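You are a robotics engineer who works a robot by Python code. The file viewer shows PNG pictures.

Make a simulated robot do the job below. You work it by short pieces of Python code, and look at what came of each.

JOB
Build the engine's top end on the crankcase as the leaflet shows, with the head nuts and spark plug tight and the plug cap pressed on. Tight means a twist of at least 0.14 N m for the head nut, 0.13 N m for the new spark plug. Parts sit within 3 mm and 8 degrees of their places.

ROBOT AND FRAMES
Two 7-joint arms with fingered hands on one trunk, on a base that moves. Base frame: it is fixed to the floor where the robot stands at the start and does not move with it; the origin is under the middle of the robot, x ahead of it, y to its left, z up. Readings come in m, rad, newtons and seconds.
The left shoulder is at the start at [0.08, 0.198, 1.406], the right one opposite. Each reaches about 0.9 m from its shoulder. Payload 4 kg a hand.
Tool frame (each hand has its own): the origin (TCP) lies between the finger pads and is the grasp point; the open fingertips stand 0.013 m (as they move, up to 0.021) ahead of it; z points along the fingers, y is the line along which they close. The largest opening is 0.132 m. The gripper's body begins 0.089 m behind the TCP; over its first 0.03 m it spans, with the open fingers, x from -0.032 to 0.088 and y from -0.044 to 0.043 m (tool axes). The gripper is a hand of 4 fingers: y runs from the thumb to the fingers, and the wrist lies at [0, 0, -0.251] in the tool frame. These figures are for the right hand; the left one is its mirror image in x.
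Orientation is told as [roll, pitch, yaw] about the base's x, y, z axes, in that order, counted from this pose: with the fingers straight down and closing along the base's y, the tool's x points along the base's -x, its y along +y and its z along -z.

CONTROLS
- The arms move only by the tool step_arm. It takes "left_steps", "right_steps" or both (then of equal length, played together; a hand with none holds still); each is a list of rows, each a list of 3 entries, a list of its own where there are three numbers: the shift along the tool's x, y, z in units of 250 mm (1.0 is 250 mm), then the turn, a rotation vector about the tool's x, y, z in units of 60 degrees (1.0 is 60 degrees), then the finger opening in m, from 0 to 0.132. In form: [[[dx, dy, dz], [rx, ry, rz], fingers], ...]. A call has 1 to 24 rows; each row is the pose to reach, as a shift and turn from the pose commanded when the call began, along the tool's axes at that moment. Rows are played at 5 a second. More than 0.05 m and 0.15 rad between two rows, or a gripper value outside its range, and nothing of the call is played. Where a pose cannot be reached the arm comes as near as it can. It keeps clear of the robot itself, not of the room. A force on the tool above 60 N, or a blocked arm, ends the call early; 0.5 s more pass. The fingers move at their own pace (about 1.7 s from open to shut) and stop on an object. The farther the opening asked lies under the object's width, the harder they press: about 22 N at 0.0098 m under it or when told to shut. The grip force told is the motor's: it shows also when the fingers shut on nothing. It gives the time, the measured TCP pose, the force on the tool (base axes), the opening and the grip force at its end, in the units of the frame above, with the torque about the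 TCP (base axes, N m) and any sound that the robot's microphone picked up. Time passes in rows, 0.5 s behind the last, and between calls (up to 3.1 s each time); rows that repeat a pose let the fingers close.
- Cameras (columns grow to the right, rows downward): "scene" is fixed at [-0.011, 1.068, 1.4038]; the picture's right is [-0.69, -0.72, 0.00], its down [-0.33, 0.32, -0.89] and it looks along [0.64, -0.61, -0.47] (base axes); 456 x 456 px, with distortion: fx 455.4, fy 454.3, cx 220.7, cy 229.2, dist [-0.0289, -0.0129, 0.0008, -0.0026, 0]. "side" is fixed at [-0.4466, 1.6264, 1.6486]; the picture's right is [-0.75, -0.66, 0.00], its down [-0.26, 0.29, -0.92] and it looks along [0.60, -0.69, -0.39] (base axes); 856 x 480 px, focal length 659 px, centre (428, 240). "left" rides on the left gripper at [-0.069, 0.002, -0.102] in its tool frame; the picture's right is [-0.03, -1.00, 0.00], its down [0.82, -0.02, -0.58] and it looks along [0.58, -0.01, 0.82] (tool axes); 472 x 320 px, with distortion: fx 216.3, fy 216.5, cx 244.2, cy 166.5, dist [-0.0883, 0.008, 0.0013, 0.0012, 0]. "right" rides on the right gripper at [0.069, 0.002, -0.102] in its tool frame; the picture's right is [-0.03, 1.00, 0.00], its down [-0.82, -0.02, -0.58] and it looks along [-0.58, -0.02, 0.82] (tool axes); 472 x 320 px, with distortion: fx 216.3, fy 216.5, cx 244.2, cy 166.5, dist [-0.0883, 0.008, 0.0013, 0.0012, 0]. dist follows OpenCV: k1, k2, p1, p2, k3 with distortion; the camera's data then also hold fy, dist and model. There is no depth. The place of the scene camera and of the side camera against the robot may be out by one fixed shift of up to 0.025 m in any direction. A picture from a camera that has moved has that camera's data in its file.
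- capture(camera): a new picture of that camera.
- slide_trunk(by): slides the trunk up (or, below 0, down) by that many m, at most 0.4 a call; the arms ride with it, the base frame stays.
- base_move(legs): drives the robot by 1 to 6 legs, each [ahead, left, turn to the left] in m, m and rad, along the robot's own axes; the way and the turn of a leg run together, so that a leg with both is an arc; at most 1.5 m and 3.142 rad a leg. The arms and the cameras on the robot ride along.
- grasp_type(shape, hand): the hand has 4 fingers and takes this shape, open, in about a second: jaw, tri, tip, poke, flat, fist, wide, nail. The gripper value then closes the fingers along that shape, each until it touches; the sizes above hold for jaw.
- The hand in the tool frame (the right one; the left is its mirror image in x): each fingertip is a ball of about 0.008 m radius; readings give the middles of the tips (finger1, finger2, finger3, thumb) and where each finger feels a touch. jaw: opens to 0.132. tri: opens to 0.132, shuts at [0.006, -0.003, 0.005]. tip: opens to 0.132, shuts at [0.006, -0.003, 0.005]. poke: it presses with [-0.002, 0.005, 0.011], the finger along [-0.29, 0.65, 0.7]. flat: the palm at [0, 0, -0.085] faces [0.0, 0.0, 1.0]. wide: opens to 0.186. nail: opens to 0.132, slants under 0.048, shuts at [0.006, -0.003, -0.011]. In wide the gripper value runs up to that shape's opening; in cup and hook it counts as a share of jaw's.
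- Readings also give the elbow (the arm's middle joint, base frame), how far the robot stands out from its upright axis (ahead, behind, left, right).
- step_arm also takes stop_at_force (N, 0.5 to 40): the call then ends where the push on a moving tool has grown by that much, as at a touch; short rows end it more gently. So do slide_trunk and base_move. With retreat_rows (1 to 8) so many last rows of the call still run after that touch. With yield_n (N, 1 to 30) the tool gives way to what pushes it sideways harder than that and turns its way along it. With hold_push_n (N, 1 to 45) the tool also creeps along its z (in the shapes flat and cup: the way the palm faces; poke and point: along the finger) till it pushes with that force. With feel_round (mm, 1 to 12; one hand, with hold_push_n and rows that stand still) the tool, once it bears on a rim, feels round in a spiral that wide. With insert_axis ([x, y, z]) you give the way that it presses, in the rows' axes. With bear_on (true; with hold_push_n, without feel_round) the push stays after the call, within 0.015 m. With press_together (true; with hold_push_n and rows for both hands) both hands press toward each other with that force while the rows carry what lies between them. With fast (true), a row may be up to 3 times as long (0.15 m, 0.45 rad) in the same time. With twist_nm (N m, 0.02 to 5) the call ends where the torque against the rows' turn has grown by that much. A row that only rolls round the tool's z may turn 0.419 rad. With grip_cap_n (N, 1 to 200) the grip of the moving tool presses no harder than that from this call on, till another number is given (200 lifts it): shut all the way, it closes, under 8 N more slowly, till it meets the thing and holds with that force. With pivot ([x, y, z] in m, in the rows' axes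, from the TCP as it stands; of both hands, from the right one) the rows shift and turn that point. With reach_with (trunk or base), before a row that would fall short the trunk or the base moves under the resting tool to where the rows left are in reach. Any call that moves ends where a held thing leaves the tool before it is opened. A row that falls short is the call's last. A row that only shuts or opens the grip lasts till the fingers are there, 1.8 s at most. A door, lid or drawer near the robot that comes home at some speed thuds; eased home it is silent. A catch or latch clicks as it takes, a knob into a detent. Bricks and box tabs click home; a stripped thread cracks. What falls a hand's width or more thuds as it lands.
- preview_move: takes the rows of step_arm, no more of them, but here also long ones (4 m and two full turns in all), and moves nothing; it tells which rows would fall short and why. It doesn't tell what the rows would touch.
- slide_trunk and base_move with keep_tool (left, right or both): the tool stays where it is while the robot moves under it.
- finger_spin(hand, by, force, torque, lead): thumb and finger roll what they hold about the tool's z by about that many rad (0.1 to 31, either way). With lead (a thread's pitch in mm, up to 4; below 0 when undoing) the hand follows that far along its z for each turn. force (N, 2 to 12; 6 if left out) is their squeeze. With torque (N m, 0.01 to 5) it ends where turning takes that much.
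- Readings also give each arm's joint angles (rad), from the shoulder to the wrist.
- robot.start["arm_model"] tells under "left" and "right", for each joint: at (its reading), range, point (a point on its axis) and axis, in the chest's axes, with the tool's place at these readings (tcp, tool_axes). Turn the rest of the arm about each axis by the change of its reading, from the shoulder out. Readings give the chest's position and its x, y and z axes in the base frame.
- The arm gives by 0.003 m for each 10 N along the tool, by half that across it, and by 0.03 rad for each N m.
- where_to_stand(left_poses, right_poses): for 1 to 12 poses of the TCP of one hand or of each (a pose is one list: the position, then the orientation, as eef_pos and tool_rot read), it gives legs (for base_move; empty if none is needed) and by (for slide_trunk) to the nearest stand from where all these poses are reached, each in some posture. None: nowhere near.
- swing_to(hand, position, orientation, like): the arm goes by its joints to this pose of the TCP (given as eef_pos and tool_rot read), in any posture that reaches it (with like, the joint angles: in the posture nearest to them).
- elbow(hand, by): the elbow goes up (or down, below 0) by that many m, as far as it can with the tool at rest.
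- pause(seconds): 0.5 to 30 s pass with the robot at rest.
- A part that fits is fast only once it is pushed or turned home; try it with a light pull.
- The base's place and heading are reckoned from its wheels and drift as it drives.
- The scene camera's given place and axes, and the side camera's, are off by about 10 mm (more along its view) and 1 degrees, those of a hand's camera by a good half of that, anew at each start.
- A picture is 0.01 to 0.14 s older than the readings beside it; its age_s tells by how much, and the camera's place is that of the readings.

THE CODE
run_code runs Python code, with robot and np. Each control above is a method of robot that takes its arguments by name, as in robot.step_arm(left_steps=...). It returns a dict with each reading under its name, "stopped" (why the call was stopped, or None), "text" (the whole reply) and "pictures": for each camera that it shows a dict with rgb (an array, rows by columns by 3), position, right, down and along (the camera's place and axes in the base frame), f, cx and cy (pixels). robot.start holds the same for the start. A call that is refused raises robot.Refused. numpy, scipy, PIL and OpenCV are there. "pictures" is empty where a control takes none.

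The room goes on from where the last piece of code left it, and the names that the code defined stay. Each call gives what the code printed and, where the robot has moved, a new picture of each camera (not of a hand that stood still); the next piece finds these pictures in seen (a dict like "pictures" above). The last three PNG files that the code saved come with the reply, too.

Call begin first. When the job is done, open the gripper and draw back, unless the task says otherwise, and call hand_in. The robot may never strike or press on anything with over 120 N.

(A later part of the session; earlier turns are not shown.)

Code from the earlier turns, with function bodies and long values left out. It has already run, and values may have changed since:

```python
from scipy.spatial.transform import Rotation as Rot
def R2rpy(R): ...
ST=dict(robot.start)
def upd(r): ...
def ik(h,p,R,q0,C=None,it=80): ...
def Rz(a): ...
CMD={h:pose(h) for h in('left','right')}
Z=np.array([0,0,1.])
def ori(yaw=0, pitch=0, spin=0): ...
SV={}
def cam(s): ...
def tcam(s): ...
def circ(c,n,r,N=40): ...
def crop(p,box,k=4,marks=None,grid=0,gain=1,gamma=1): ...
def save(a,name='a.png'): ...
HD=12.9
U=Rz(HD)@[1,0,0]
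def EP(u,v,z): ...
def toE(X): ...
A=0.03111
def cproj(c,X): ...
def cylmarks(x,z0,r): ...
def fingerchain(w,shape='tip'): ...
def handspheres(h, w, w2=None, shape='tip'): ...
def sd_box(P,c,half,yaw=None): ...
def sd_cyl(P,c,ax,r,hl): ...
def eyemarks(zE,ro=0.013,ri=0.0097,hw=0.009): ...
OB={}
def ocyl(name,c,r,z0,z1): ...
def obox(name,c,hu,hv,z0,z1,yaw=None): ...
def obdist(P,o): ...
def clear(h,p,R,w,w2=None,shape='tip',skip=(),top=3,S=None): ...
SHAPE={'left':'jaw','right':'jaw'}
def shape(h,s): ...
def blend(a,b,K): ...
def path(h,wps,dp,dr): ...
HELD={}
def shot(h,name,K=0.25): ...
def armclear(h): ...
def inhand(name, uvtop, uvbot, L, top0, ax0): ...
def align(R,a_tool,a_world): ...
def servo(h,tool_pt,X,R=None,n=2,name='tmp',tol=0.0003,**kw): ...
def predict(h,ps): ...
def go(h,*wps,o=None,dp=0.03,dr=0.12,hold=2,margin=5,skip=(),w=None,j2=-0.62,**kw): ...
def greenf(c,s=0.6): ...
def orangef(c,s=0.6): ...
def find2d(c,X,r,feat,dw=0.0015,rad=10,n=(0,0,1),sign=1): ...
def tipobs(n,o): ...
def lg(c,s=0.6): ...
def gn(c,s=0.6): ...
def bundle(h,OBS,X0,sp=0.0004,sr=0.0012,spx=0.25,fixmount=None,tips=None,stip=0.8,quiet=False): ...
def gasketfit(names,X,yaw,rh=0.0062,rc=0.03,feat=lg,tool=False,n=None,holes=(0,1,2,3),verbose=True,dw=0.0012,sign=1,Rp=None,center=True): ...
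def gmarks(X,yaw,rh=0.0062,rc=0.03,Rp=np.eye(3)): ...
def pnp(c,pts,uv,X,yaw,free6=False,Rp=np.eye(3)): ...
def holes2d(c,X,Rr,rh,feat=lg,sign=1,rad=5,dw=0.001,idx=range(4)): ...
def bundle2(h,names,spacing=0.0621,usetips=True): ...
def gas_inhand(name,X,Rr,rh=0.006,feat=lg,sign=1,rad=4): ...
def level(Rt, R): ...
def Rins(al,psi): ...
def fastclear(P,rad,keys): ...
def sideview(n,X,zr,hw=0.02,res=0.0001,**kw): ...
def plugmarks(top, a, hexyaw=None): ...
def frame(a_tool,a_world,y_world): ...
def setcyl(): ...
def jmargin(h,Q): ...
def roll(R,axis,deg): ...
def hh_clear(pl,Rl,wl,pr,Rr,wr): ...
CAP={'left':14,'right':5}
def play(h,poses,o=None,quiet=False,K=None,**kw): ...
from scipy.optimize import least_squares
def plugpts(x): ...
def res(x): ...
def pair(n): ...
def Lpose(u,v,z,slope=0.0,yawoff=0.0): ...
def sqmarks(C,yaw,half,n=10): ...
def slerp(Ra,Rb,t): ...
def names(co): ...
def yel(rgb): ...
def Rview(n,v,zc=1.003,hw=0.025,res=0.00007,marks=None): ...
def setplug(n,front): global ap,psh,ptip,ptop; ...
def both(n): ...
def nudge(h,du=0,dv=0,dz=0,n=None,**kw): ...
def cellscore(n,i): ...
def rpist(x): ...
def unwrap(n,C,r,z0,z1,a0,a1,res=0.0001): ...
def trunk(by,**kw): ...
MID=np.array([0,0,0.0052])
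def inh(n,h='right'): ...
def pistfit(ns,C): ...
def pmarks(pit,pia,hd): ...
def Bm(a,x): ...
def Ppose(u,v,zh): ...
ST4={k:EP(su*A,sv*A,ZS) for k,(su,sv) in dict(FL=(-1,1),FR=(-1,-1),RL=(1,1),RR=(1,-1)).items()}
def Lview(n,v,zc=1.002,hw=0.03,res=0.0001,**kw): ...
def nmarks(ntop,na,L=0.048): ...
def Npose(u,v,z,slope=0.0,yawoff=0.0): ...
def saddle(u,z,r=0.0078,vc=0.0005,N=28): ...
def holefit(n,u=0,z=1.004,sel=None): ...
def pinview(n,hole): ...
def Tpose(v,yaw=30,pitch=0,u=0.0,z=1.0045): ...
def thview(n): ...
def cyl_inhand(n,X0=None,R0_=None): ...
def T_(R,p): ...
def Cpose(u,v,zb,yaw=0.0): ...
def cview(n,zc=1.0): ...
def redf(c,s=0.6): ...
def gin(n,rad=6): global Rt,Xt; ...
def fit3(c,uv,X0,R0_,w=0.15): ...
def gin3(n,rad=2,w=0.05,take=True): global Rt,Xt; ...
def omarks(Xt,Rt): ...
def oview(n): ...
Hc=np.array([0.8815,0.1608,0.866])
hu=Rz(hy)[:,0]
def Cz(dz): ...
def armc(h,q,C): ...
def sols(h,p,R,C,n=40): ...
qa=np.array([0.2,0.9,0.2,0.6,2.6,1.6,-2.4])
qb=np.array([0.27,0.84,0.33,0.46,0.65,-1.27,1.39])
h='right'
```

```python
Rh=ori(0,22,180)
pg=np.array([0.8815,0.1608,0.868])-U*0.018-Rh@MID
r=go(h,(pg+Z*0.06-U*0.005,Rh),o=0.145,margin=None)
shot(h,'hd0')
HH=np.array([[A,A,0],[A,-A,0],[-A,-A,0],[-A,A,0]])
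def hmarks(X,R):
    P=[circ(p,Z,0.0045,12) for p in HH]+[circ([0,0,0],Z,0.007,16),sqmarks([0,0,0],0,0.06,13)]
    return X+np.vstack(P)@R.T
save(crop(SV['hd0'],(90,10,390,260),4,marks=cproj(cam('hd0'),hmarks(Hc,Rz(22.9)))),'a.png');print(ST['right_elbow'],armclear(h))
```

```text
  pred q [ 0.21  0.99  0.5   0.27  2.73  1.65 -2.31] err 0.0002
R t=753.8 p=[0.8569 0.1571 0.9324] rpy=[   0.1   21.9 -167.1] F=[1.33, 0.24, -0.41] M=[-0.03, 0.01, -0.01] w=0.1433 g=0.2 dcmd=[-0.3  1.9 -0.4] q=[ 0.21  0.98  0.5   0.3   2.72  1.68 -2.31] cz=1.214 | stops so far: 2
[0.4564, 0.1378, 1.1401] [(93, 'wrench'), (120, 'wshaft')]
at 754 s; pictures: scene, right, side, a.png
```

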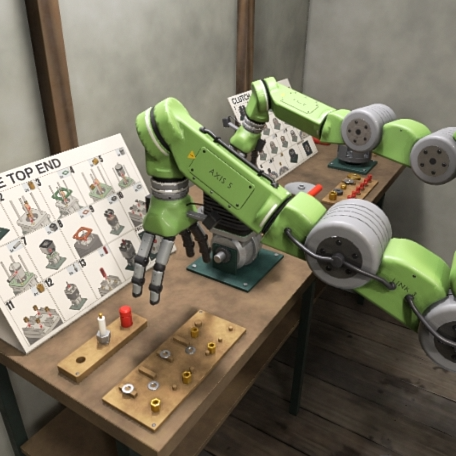

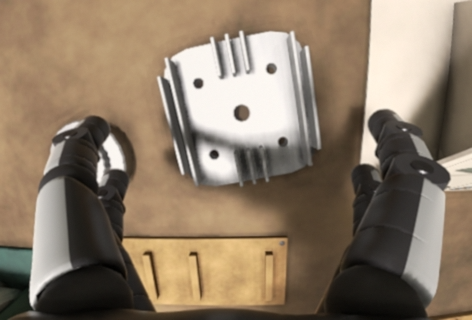

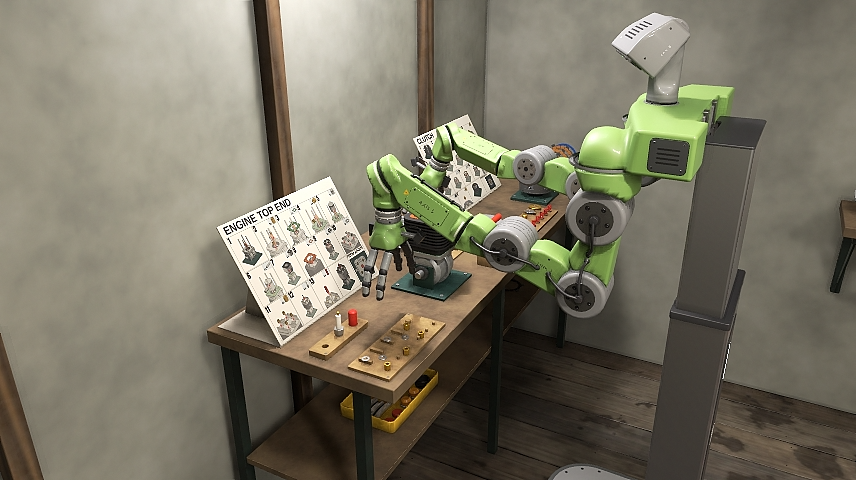

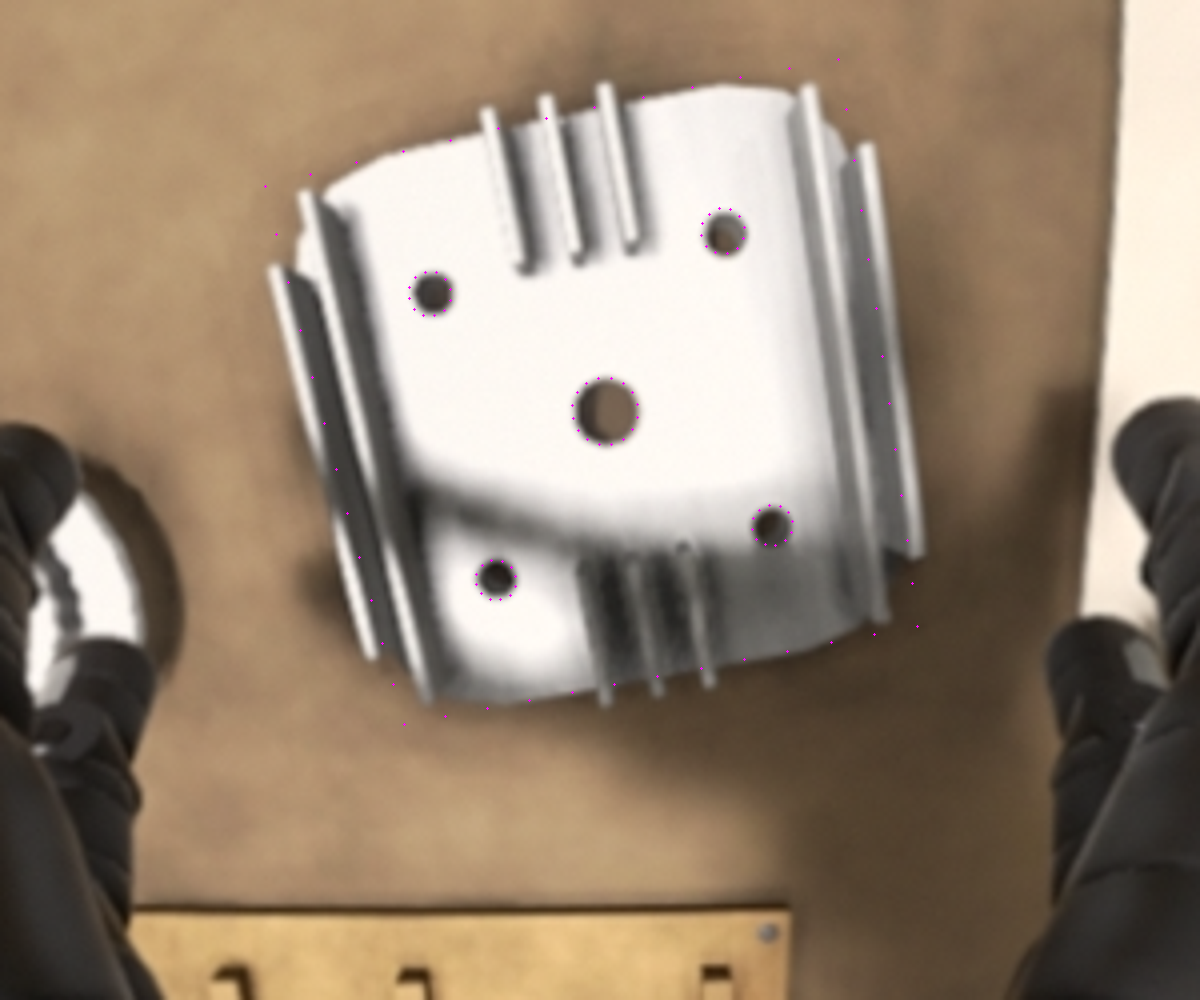

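```python
pg=np.array([0.8815,0.1608,0.868])-hu*0.018-Rh@MID
r=go(h,(pg+Z*0.035,Rh),margin=None)
r=go(h,(pg,Rh),margin=None,dp=0.005,stop_at_force=4); print(r['stopped'],armclear(h))
shot(h,'hd1')
save(crop(SV['hd1'],(50,10,430,290),3,marks=cproj(cam('hd1'),hmarks(Hc,Rz(22.9)))),'a.png')
```

```text
R t=754.6 p=[0.8631 0.1547 0.9068] rpy=[   0.2   21.9 -167.1] F=[-0.11, -0.19, -0.04] M=[0.01, 0.02, -0.03] w=0.1433 g=0.0 dcmd=[ 0.1  1.3 -1. ] q=[ 0.22  1.02  0.39  0.3   2.76  1.59 -2.29] cz=1.214 | stops so far: 2
R t=757.3 p=[0.8631 0.1514 0.8739] rpy=[  -0.1   22.5 -166.7] F=[0.09, 0.11, -0.14] M=[0.03, -0.01, 0.0] w=0.1433 g=0.0 dcmd=[ 0.1 -2.   1.1] q=[ 0.22  1.01  0.32  0.34  2.8   1.53 -2.29] cz=1.2106 | stops so far: 2
None [(61, 'wrench'), (91, 'wshaft')]
at 757 s; pictures: scene, right, side, a.png
```

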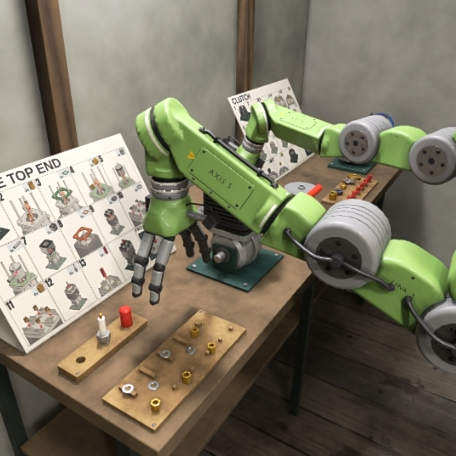

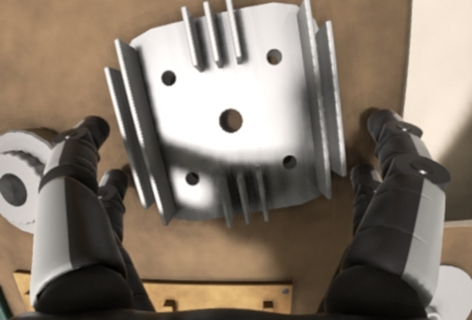

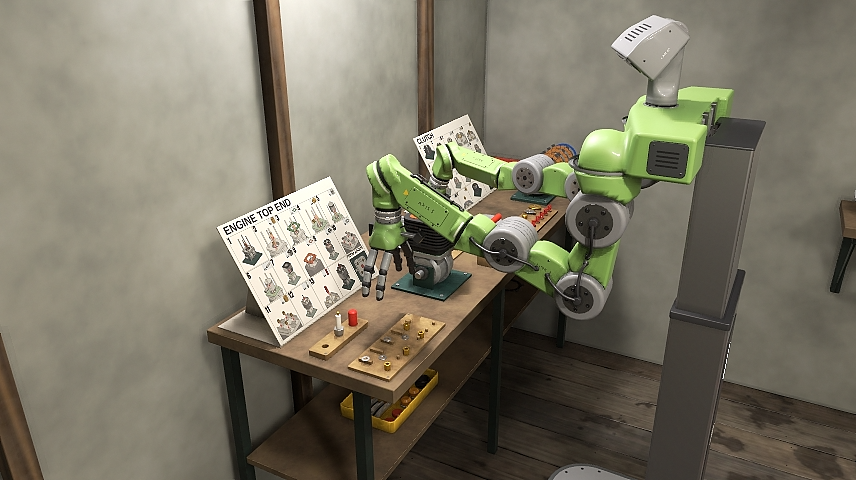

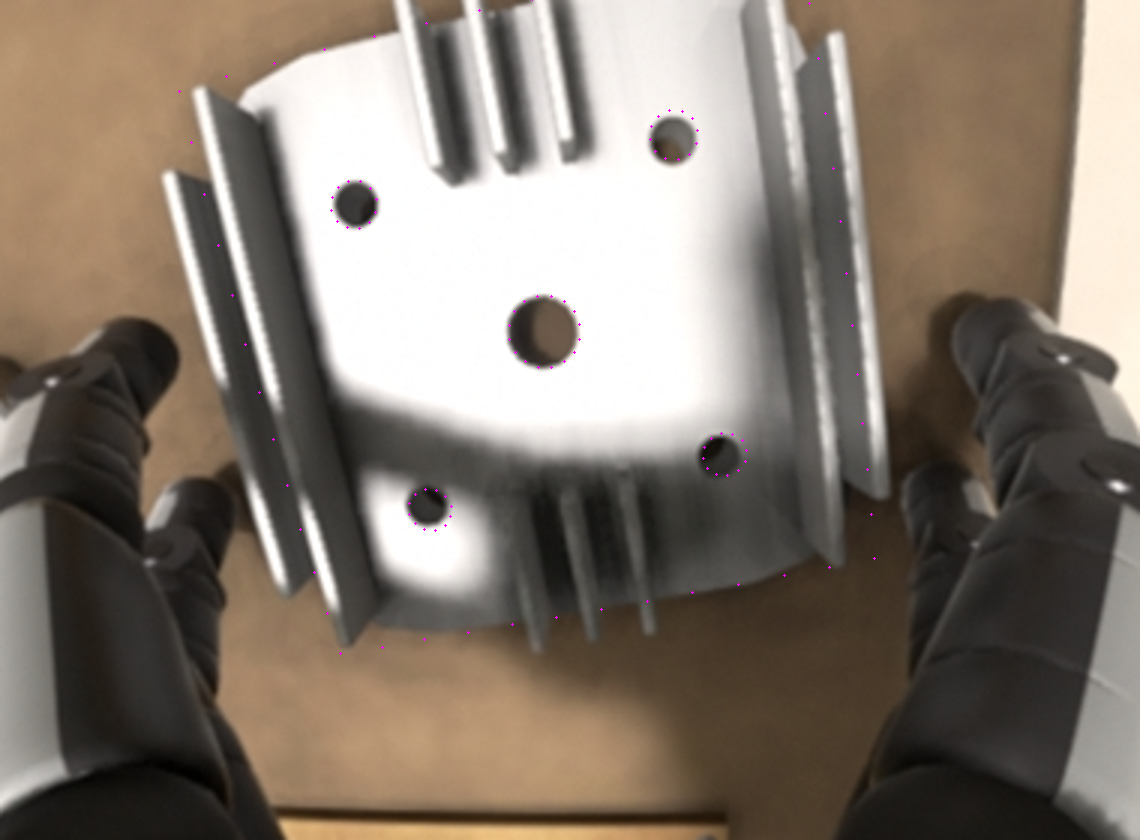

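```python
r=nudge(h,dv=0.001,dz=-0.001,quiet=True)
r=play(h,[CMD[h]]*8,o=[0.135,0.128,0.12,0.11,0.10,0.10,0.10,0.10],grip_cap_n=200)
print(ST['right_fingertips'])
shot(h,'hd2')
save(crop(SV['hd2'],(50,10,430,290),3,marks=cproj(cam('hd2'),hmarks(Hc,Rz(22.9)))),'a.png')
```

```text
R t=760.6 p=[0.8628 0.1533 0.8734] rpy=[  -0.1   22.3 -166.7] F=[-0.28, 0.28, 0.31] M=[0.01, 0.02, 0.06] w=0.1209 g=22.1 dcmd=[ 0.  -0.4  1.1] q=[ 0.22  1.    0.33  0.34  2.8   1.53 -2.29] cz=1.2106 | right_touch: [[0.0174, 0.0572, 0.0039], [-0.0166, 0.0607, 0.005], [-0.0179, -0.0594, 0.009], [0.018, -0.0614, -0.0005]] | stops so far: 2
[[0.0181, 0.0618, 0.0078], [-0.0181, 0.0659, 0.0071], [-0.0182, -0.0632, 0.0083], [0.0183, -0.0665, 0.0072]]
at 761 s; pictures: scene, right, side, a.png
```

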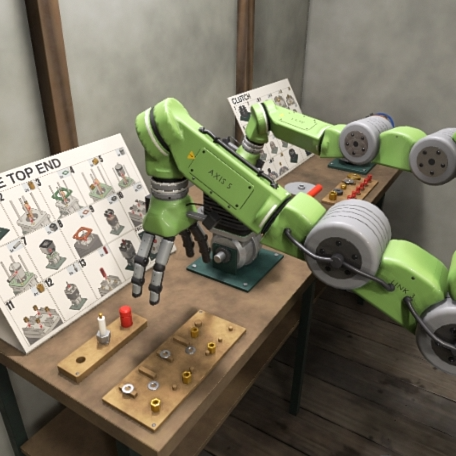

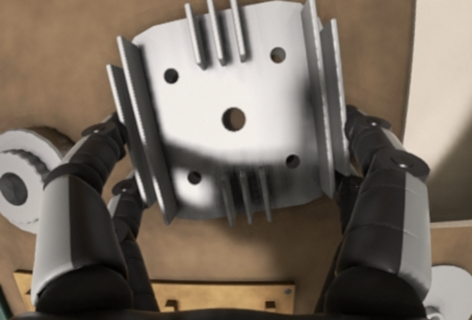

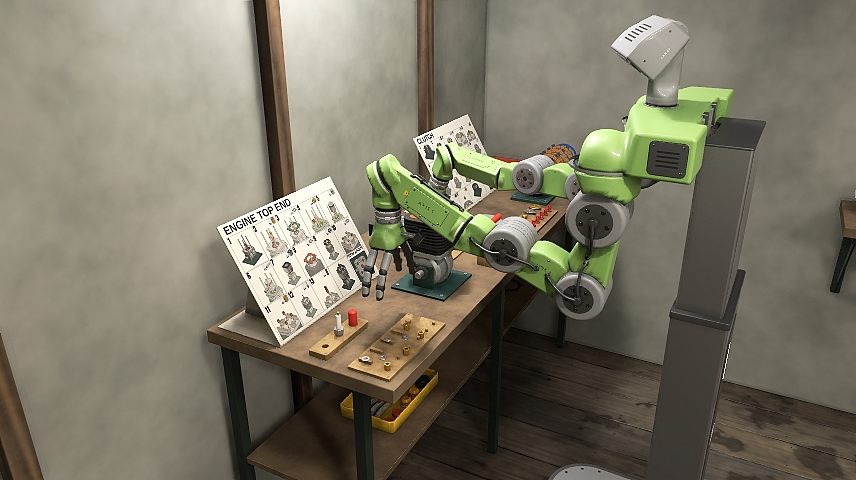

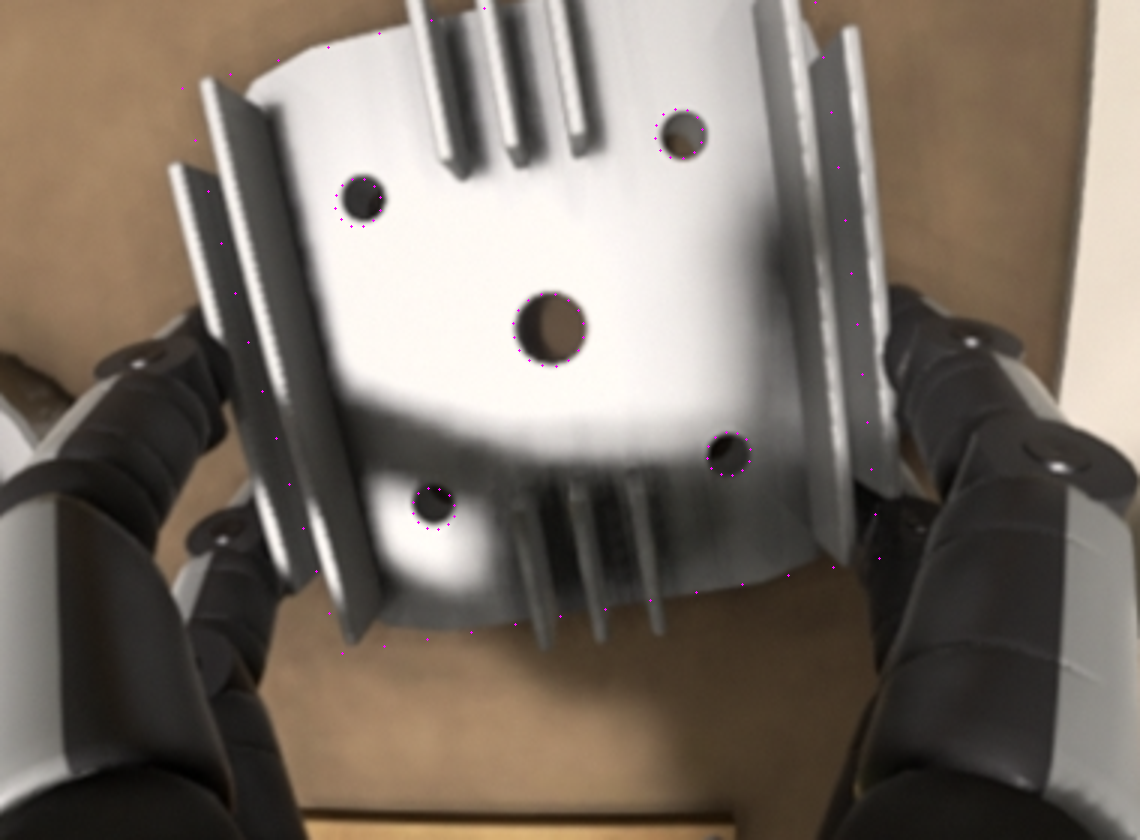

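```python
def headfit(n,X,R,free6=True,rad=8,show=True,sel=(0,1,2,3,4)):
    c=cam(n);pts=np.vstack([HH,[0,0,0]]);rs=[0.0044]*4+[0.007];uv=[];ii=[]
    for i in sel:
        f=find2d(c,X+R@pts[i],rs[i],lg,dw=0.001,rad=rad,n=R[:,2])
        if f is not None and f[1]>0.15:uv.append(f[0]);ii.append(i)
    uv=np.array(uv);P=pts[ii]
    un=lambda y:(X+y[:3]/1000,R@Rot.from_rotvec(np.radians([y[4],y[5],y[3]] if free6 else [0,0,y[3]])).as_matrix())
    s=least_squares(lambda y:np.r_[(cproj(c,un(y)[0]+P@un(y)[1].T)-uv).ravel(),0.05*y[4:6]],np.zeros(6))
    X2,R2=un(s.x);print(ii,'d',s.x.round(2),'res',np.abs(s.fun).max().round(2),'X',X2.round(4),'E',np.round(toE(X2),4),'rpy',Rot.from_matrix(R2).as_euler('xyz',degrees=True).round(2))
    if show:save(crop(SV[n],(50,0,430,290),3,marks=cproj(c,hmarks(X2,R2))),'a.png')
    return X2,R2
for n in('hd0','hd1','hd2'): Xh,Rhd=headfit(n,Hc,Rz(22.9),show=False)
r=nudge(h,dz=0.011,n=5)
r=upd(robot.pause(seconds=0.6));print(r['right_force'],r.get('right_mean force'),r['right_wrist_torque'])
shot(h,'hd3');Xh,Rhd=headfit('hd3',Xh+Z*0.008,Rhd)
```

```text
[0, 1, 2, 3, 4] d [-0.16 -0.4  -0.81 -0.7  -0.25  0.08] res 0.15 X [0.8813 0.1604 0.8652] E [ 0.2261 -0.32    0.8652] rpy [-0.25  0.08 22.2 ]
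[0, 1, 2, 3, 4] d [-0.29  0.49 -1.52 -0.9  -0.69  0.03] res 0.26 X [0.8812 0.1613 0.8645] E [ 0.2262 -0.3191  0.8645] rpy [-0.69  0.03 22.  ]
[0, 1, 2, 3, 4] d [ 0.4  -0.36 -0.83 -1.05 -0.56 -0.13] res 0.27 X [0.8819 0.1604 0.8652] E [ 0.2267 -0.32    0.8652] rpy [-0.56 -0.13 21.86]
R t=762.1 p=[0.8622 0.1525 0.8828] rpy=[  -0.2   22.1 -166.7] F=[-0.22, -0.31, -4.78] M=[-0.09, 0.14, 0.01] w=0.1209 g=21.9 dcmd=[-0.4 -1.3 -0.8] q=[ 0.22  1.    0.35  0.34  2.78  1.57 -2.3 ] cz=1.2094 | right_touch: [[0.0176, 0.0572, 0.0045], [-0.0173, 0.0622, 0.0065], [-0.0184, -0.0573, 0.0081], [0.0184, -0.0608, 0.0005]] | stops so far: 2
[-0.2, -0.9, -6.1] [0.29, 0.33, -5.1] [-0.06, 0.13, 0.03]
[0, 1, 2, 3, 4] d [ 0.16 -0.33  2.05  0.09  0.37  0.74] res 0.15 X [0.8821 0.1601 0.8752] E [ 0.2267 -0.3204  0.8752] rpy [-0.19  0.61 21.94]
at 763 s; pictures: scene, right, side, a.png
```

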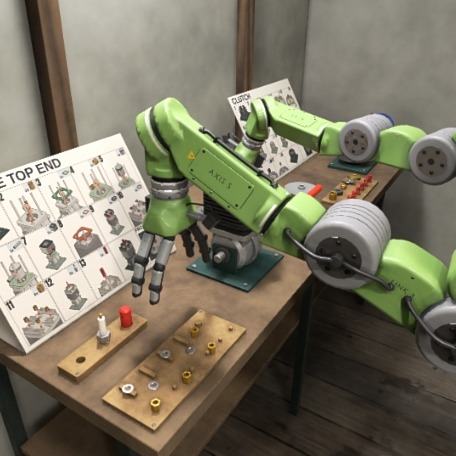

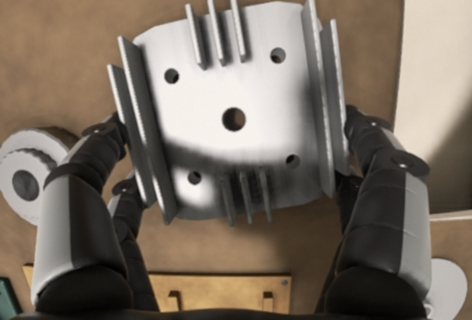

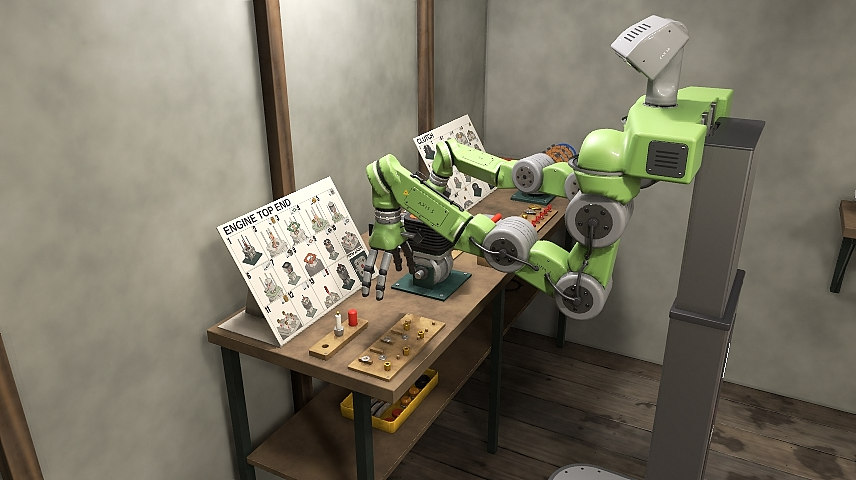

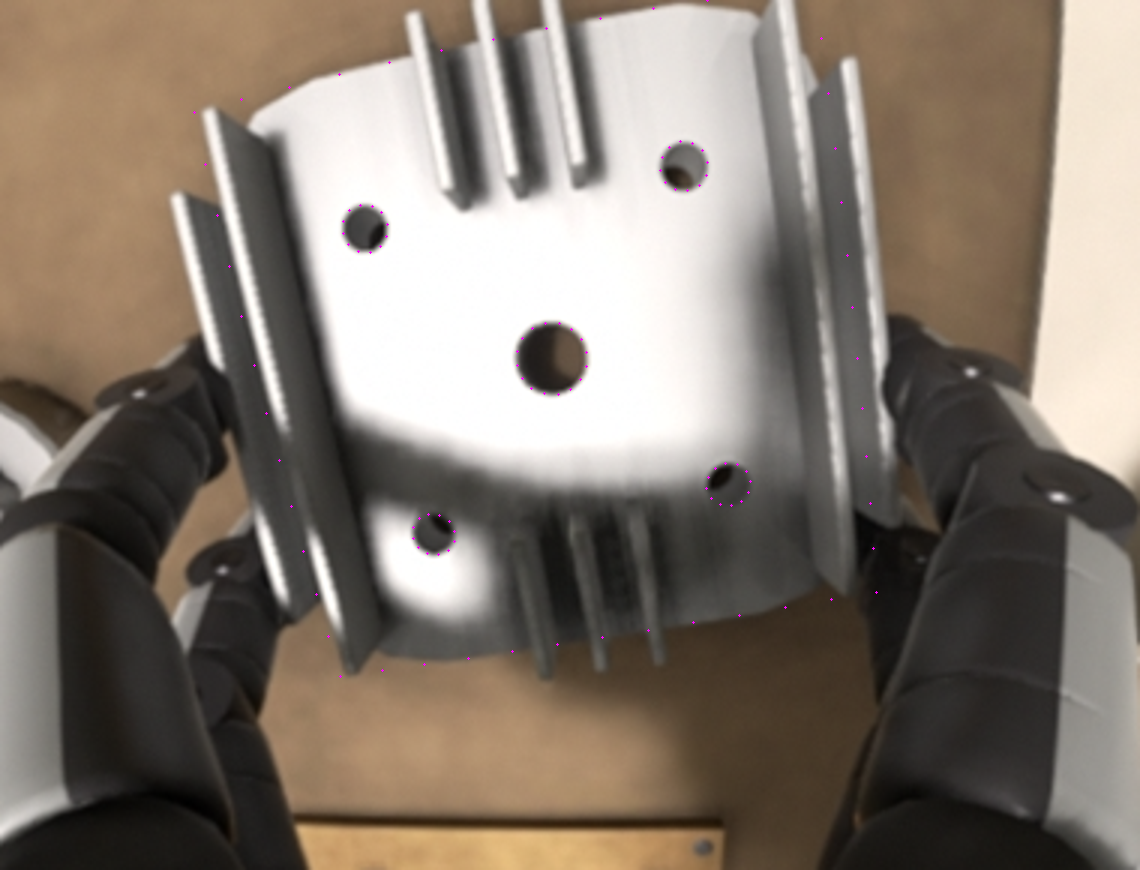

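```python
p_,R_=cam('hd3')['tp'];Xt=R_.T@(Xh-p_);Rt=R_.T@Rhd;print(Xt,Rot.from_matrix(Rt).as_euler('xyz',degrees=True))
HELD[h]=np.array([[*(Xt+Rt@np.array([a,b,z])),0.008] for a in np.linspace(-.052,.052,7) for b in np.linspace(-.052,.052,7) for z in(-0.008,0.008)])
OB.pop('head',None)
Rl_=Rz(HD)@Rt.T;print(np.degrees(R2rpy(Rl_)))
SHAPE[h]='jaw'   # clearance model only; the hand really has shape 'wide'
r=go(h,(CMD[h][0]+Z*0.04-U*0.01,None),margin=None,dp=0.015)
r=go(h,(EP(0.03,-0.28,0.97)-Rl_@Xt,Rl_),dp=0.02,dr=0.05,w=0.12)
r=trunk(1.426-ST['chest position'][2])
shot(h,'hd4');p_,R_=cam('hd4')['tp'];Xh,Rhd=headfit('hd4',p_+R_@Xt,R_@Rt)
```

```text
[ 0.0159 -0.002   0.0149] [-176.7808  -22.5511   -9.3961]
[  -0.4418   22.7638 -175.9431]
R t=763.8 p=[0.8524 0.1505 0.9239] rpy=[  -0.2   22.2 -167. ] F=[-0.36, -0.1, -5.05] M=[-0.05, 0.1, 0.02] w=0.1209 g=22.1 dcmd=[-0.6 -0.8  0.9] q=[ 0.23  0.92  0.52  0.37  2.72  1.72 -2.35] cz=1.2094 | right_touch: [[0.0176, 0.0577, 0.0038], [-0.0173, 0.063, 0.0053], [-0.0179, -0.0579, 0.0075], [0.0195, -0.0611, 0.0009]] | stops so far: 2
  pred q [ 0.2  -0.1   1.5   0.85  2.31  2.34 -2.5 ] err 0.0
R t=766.5 p=[0.6618 0.1525 0.9765] rpy=[  -0.2   22.8 -176. ] F=[-0.7, -0.3, -4.99] M=[0.01, 0.12, 0.01] w=0.1208 g=21.2 dcmd=[ 0.8  0.5 -1.1] q=[ 0.2  -0.1   1.48  0.88  2.3   2.35 -2.5 ] cz=1.2092 | right_touch: [[0.0178, 0.0569, 0.0038], [-0.0173, 0.0617, 0.0064], [-0.0184, -0.0578, 0.0082], [0.0189, -0.0609, 0.0012]] | stops so far: 2
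None [0.0322, 0.3219, 1.4226] [0.5156, 0.6581, 1.1866] [0.6597, 0.1535, 1.1942] [(324, 'FL'), (325, 'cyl')] [(298, 'wrench'), (305, 'cyl')]
[0, 1, 2, 3, 4] d [ 0.11  0.03  0.07 -0.09  0.21  1.23] res 0.18 X [0.68   0.1569 1.1868] E [ 0.0291 -0.2784  1.1868] rpy [ 0.07  1.22 12.74]
at 769 s; pictures: scene, right, left, side, a.png
```

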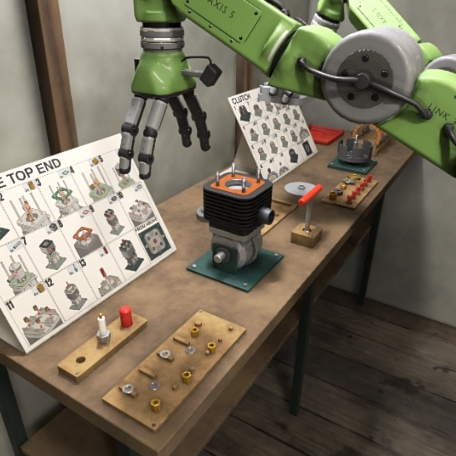

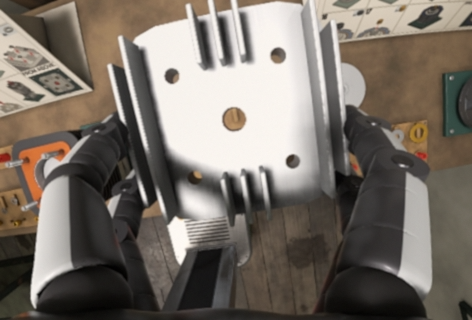

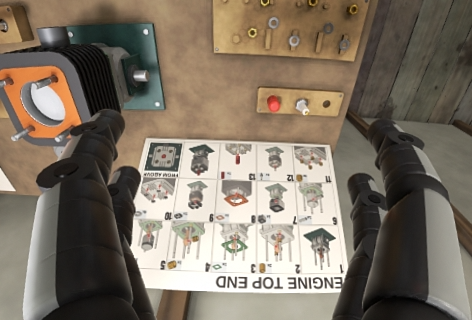

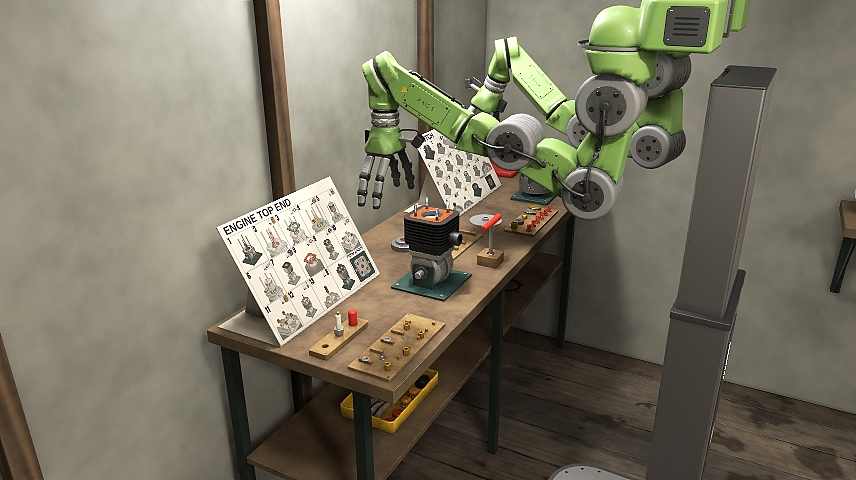

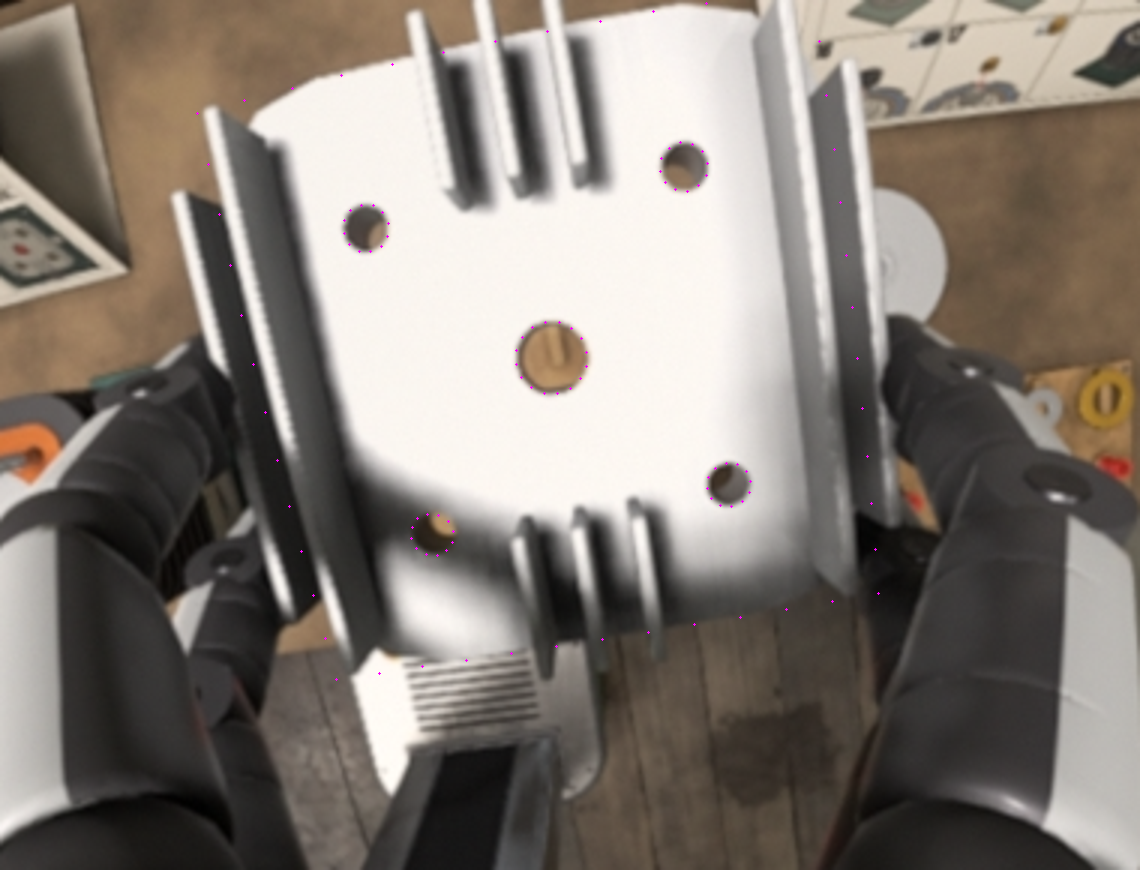

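```python
X2,R2=headfit('hd2',Hc,Rz(22),free6=False,show=False);p_,R_=cam('hd2')['tp'];Xt=R_.T@(X2-p_);Rt=R_.T@R2
X3,R3=headfit('hd4',Xh,cam('hd4')['tp'][1]@Rt,free6=False,show=False);p_,R_=cam('hd4')['tp'];print(Xt,R_.T@(X3-p_));Xt=R_.T@(X3-p_);Rt=R_.T@R3
Rl_=Rz(HD)@Rt.T
r=go(h,(EP(0,-0.12,1.16)-Rl_@Xt,Rl_),(EP(0,0,1.135)-Rl_@Xt,Rl_),dp=0.02,w=0.12)
servo(h,Xt,EP(0,0,1.108),Rl_,name='hd5')
def hview(n):
    c=cam(n);p_,R_=c['tp'];X=p_+R_@Xt;R=R_@Rt
    mk=np.vstack([hmarks(X,R)]+[circ(ST4[k],Z,.0032,12) for k in ST4])
    save(crop(SV[n],(140,30,330,200),6,marks=cproj(c,mk),gamma=0.8),'a.png');print('head at',np.round(toE(X),4),Rot.from_matrix(R).as_euler('xyz',degrees=True).round(2))
hview('hd5')
```

```text
[0, 1, 2, 3, 4] d [ 0.43 -0.41 -0.86 -0.14  0.    0.  ] res 0.39 X [0.8819 0.1604 0.8651] E [ 0.2267 -0.3201  0.8651] rpy [ 0.    0.   21.86]
[0, 1, 2, 3, 4] d [-0.18 -0.03 -0.07 -0.13  0.    0.  ] res 0.51 X [0.6799 0.1569 1.1868] E [ 0.029  -0.2784  1.1868] rpy [ 0.1  -0.55 12.7 ]
[ 0.016  -0.002   0.0147] [ 0.0158 -0.002   0.0149]
  pred q [-0.49 -0.13  1.38  0.91  2.07  2.3  -1.9 ] err 0.0
R t=773.9 p=[0.5697 0.417  1.1431] rpy=[  -0.2   22.2 -175.6] F=[-0.11, 0.23, -5.46] M=[-0.01, 0.12, -0.03] w=0.1208 g=22.1 dcmd=[ 0.3 -1.3  0.3] q=[-0.48 -0.13  1.37  0.94  2.06  2.33 -1.93] cz=1.4199 | right_touch: [[0.018, 0.0576, 0.0034], [-0.0186, 0.0611, 0.006], [-0.018, -0.0579, 0.0083], [0.02, -0.0612, 0.0006]] | stops so far: 2
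servo err est [ 0.3 -0.1 -0.2] meas [ 0.5 -0.2 -0.5] F [-0.7, 0.3, -6.9]
head at [ 0.0002 -0.0002  1.1078] [-0.1  -0.02 12.92]
at 776 s; pictures: scene, right, side, a.png
```

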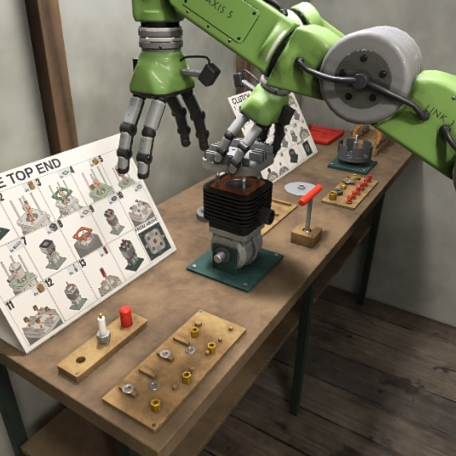

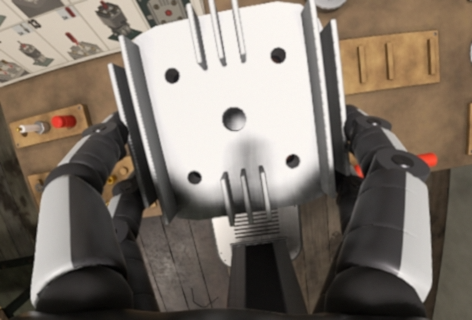

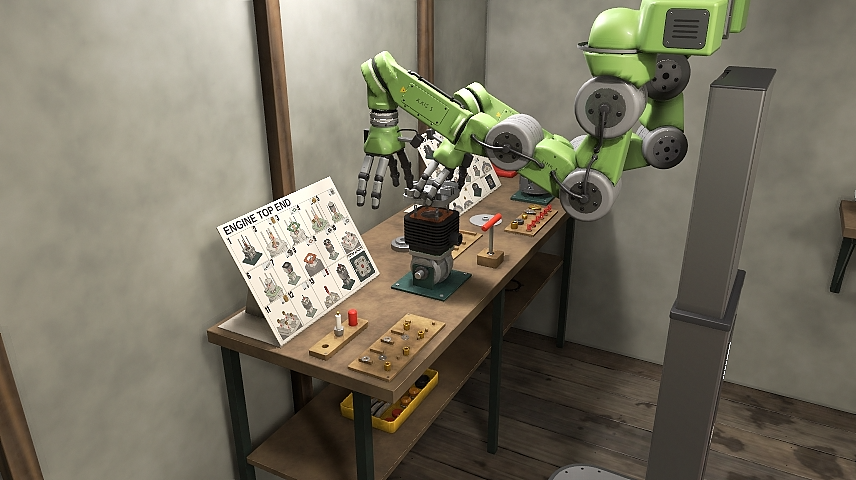

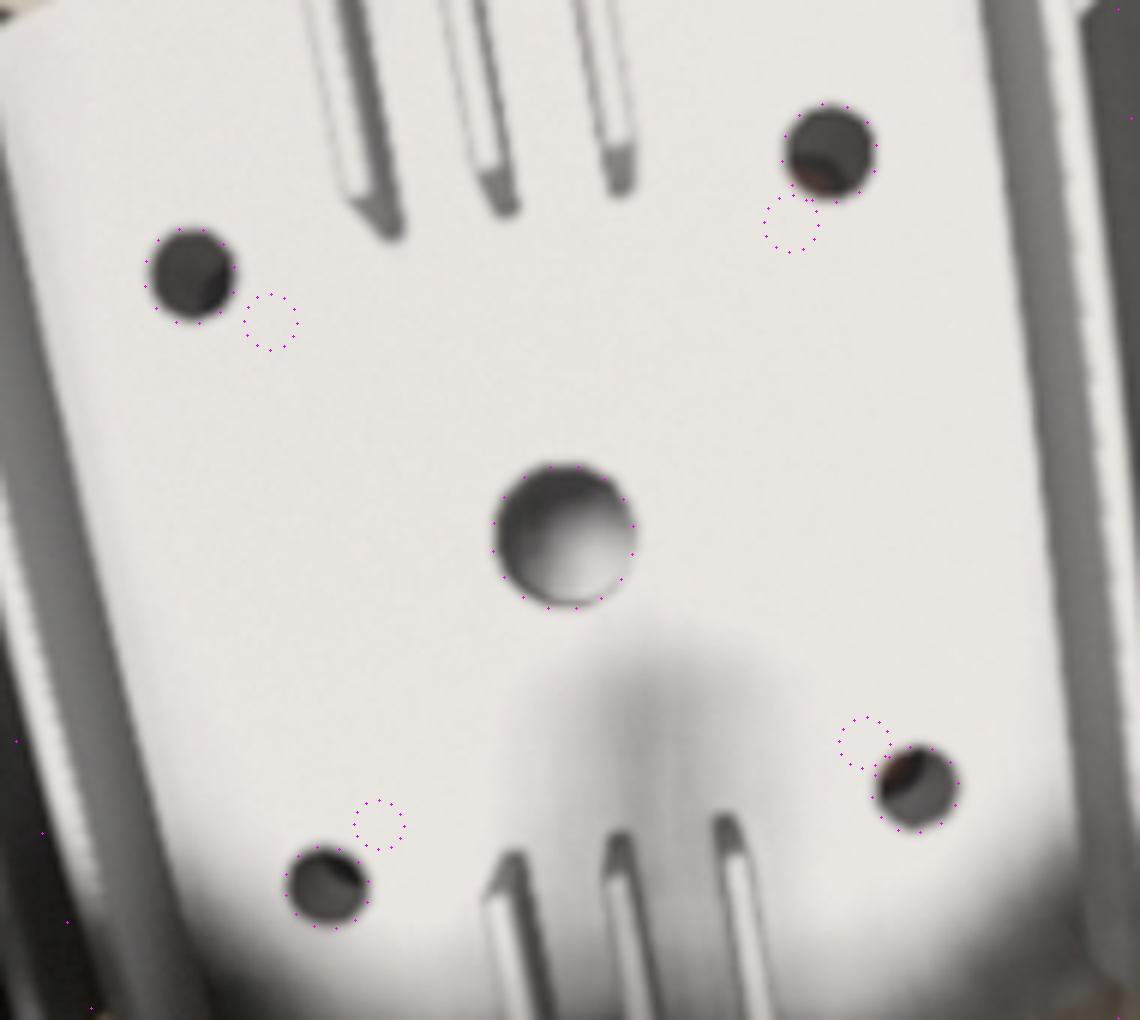

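```python
servo(h,Xt,EP(0,0,1.098),Rl_,name='hd6')
r=nudge(h,dz=-0.013,n=10,stop_at_force=2.5); print(r['stopped'])
shot(h,'hd7');hview('hd7')
```

```text
servo err est [ 0.4  0.3 -0.4] meas [ 0.9  0.5 -0.8] F [-0.7, 0.7, -6.1]
R t=780.1 p=[0.5707 0.4183 1.0922] rpy=[   0.    22.3 -175.6] F=[-0.53, 1.23, -5.13] M=[0.01, 0.09, 0.01] w=0.1205 g=22.2 dcmd=[ 0.9 -0.2 -0.2] q=[-0.48 -0.17  1.24  1.02  2.14  2.19 -1.82] cz=1.4199 | right_touch: [[0.0178, 0.0578, 0.0033], [-0.017, 0.0621, 0.0058], [-0.0181, -0.057, 0.0076], [0.0184, -0.0611, 0.001]] | stops so far: 2
None
head at [0.0009 0.0002 1.0848] [-0.1  -0.02 12.92]
at 780 s; pictures: scene, right, side, a.png
```

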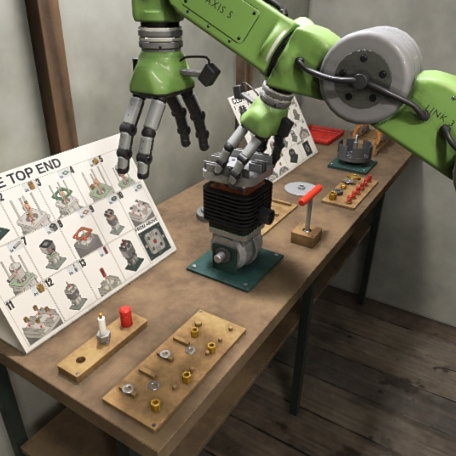

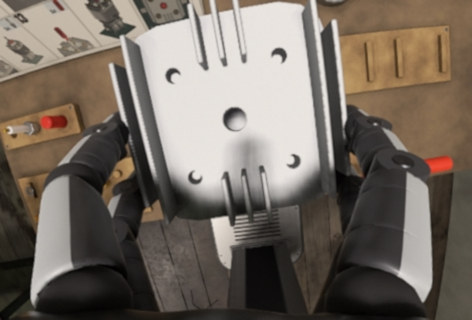

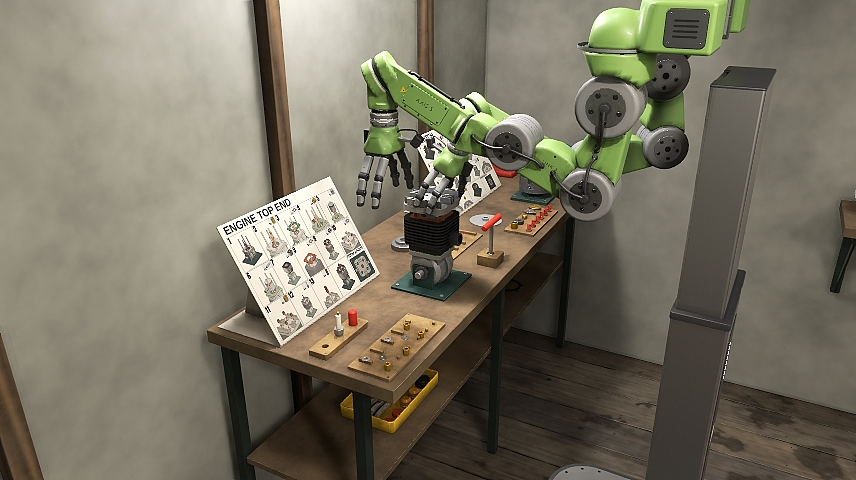

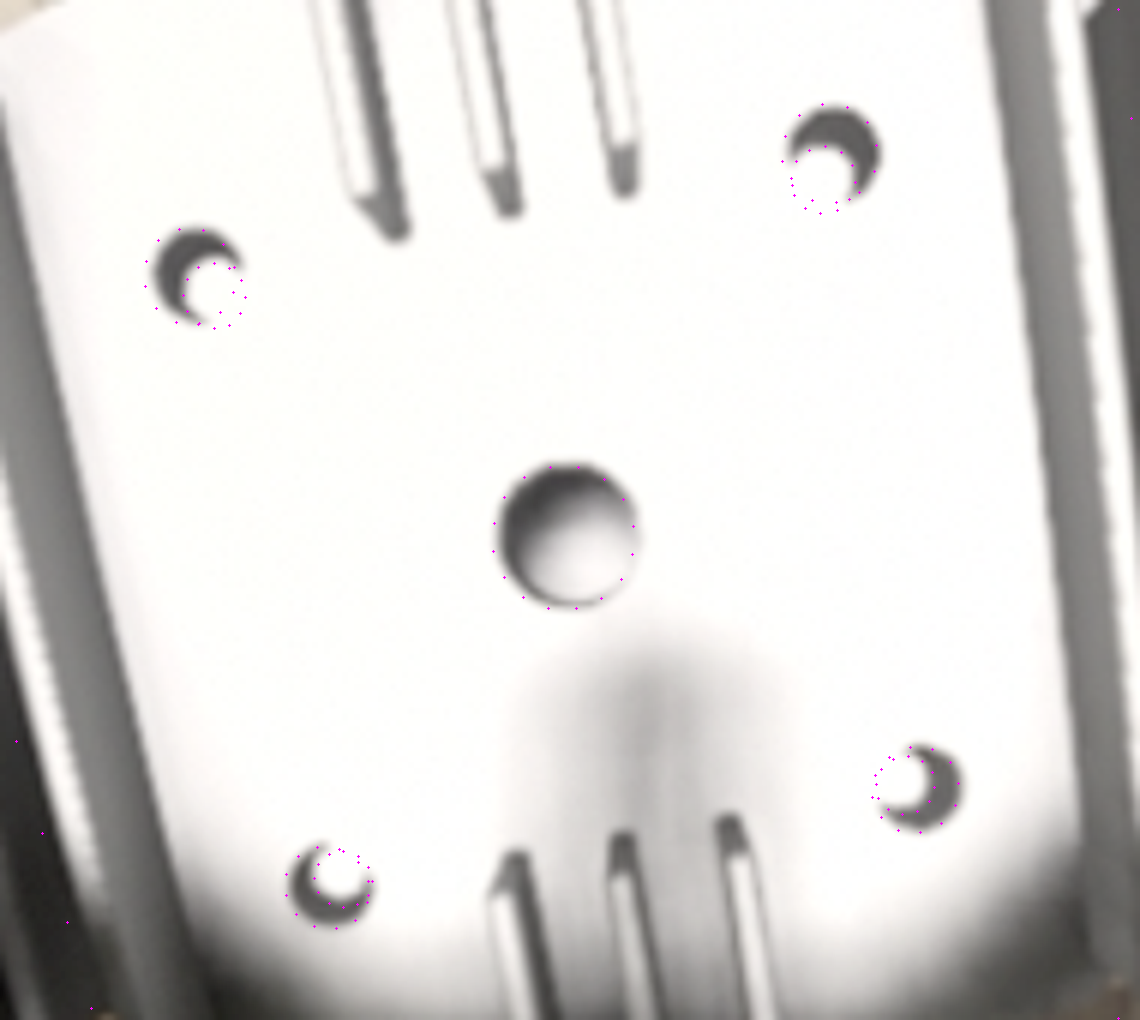

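```python
r=nudge(h,dz=-0.017,du=-0.0004,n=10,stop_at_force=5); print(r['stopped'])
if not r['stopped']:
    r=nudge(h,dz=-0.008,n=10,stop_at_force=7); print(r['stopped'])
shot(h,'hd8');hview('hd8');print(ST['right_force'])
```

```text
R t=782.7 p=[0.5698 0.418  1.0753] rpy=[   0.    22.3 -175.6] F=[-0.59, 0.25, -5.54] M=[-0.03, 0.12, -0.03] w=0.1204 g=21.6 dcmd=[-0.1 -0.6 -0.2] q=[-0.48 -0.17  1.2   1.03  2.18  2.14 -1.78] cz=1.4199 | right_touch: [[0.017, 0.0586, 0.0031], [-0.0169, 0.0618, 0.0061], [-0.0183, -0.0568, 0.0078], [0.0186, -0.0601, 0.0003]] | stops so far: 2
None
R t=784.7 p=[0.5601 0.4173 1.0711] rpy=[   0.    21.5 -176.8] F=[-25.2, -5.7, -2.9] M=[0.71, 1.78, -1.57] w=0.1079 g=22.1 dcmd=[-9.8 -1.1  3.6] q=[-0.49 -0.17  1.19  1.03  2.17  2.15 -1.76] cz=1.4194 STOP: stopped in row 8 (right hand): the force on the tool changed by as much as was asked; the commanded pose now lies on the row's line, as far along as the tool got | right_touch: [[0.019, 0.0603, 0.006], [-0.0181, 0.0584, 0.0068], [-0.0181, -0.0551, 0.0071], [0.0183, -0.0589, 0.0051]] | stops so far: 2
stopped in row 8 (right hand): the force on the tool changed by as much as was asked; the commanded pose now lies on the row's line, as far along as the tool got
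head at [-0.0092  0.0012  1.0632] [ 0.13  0.8  11.68]
[-25.2, -5.7, -2.9]
at 785 s; pictures: scene, right, side, a.png
```

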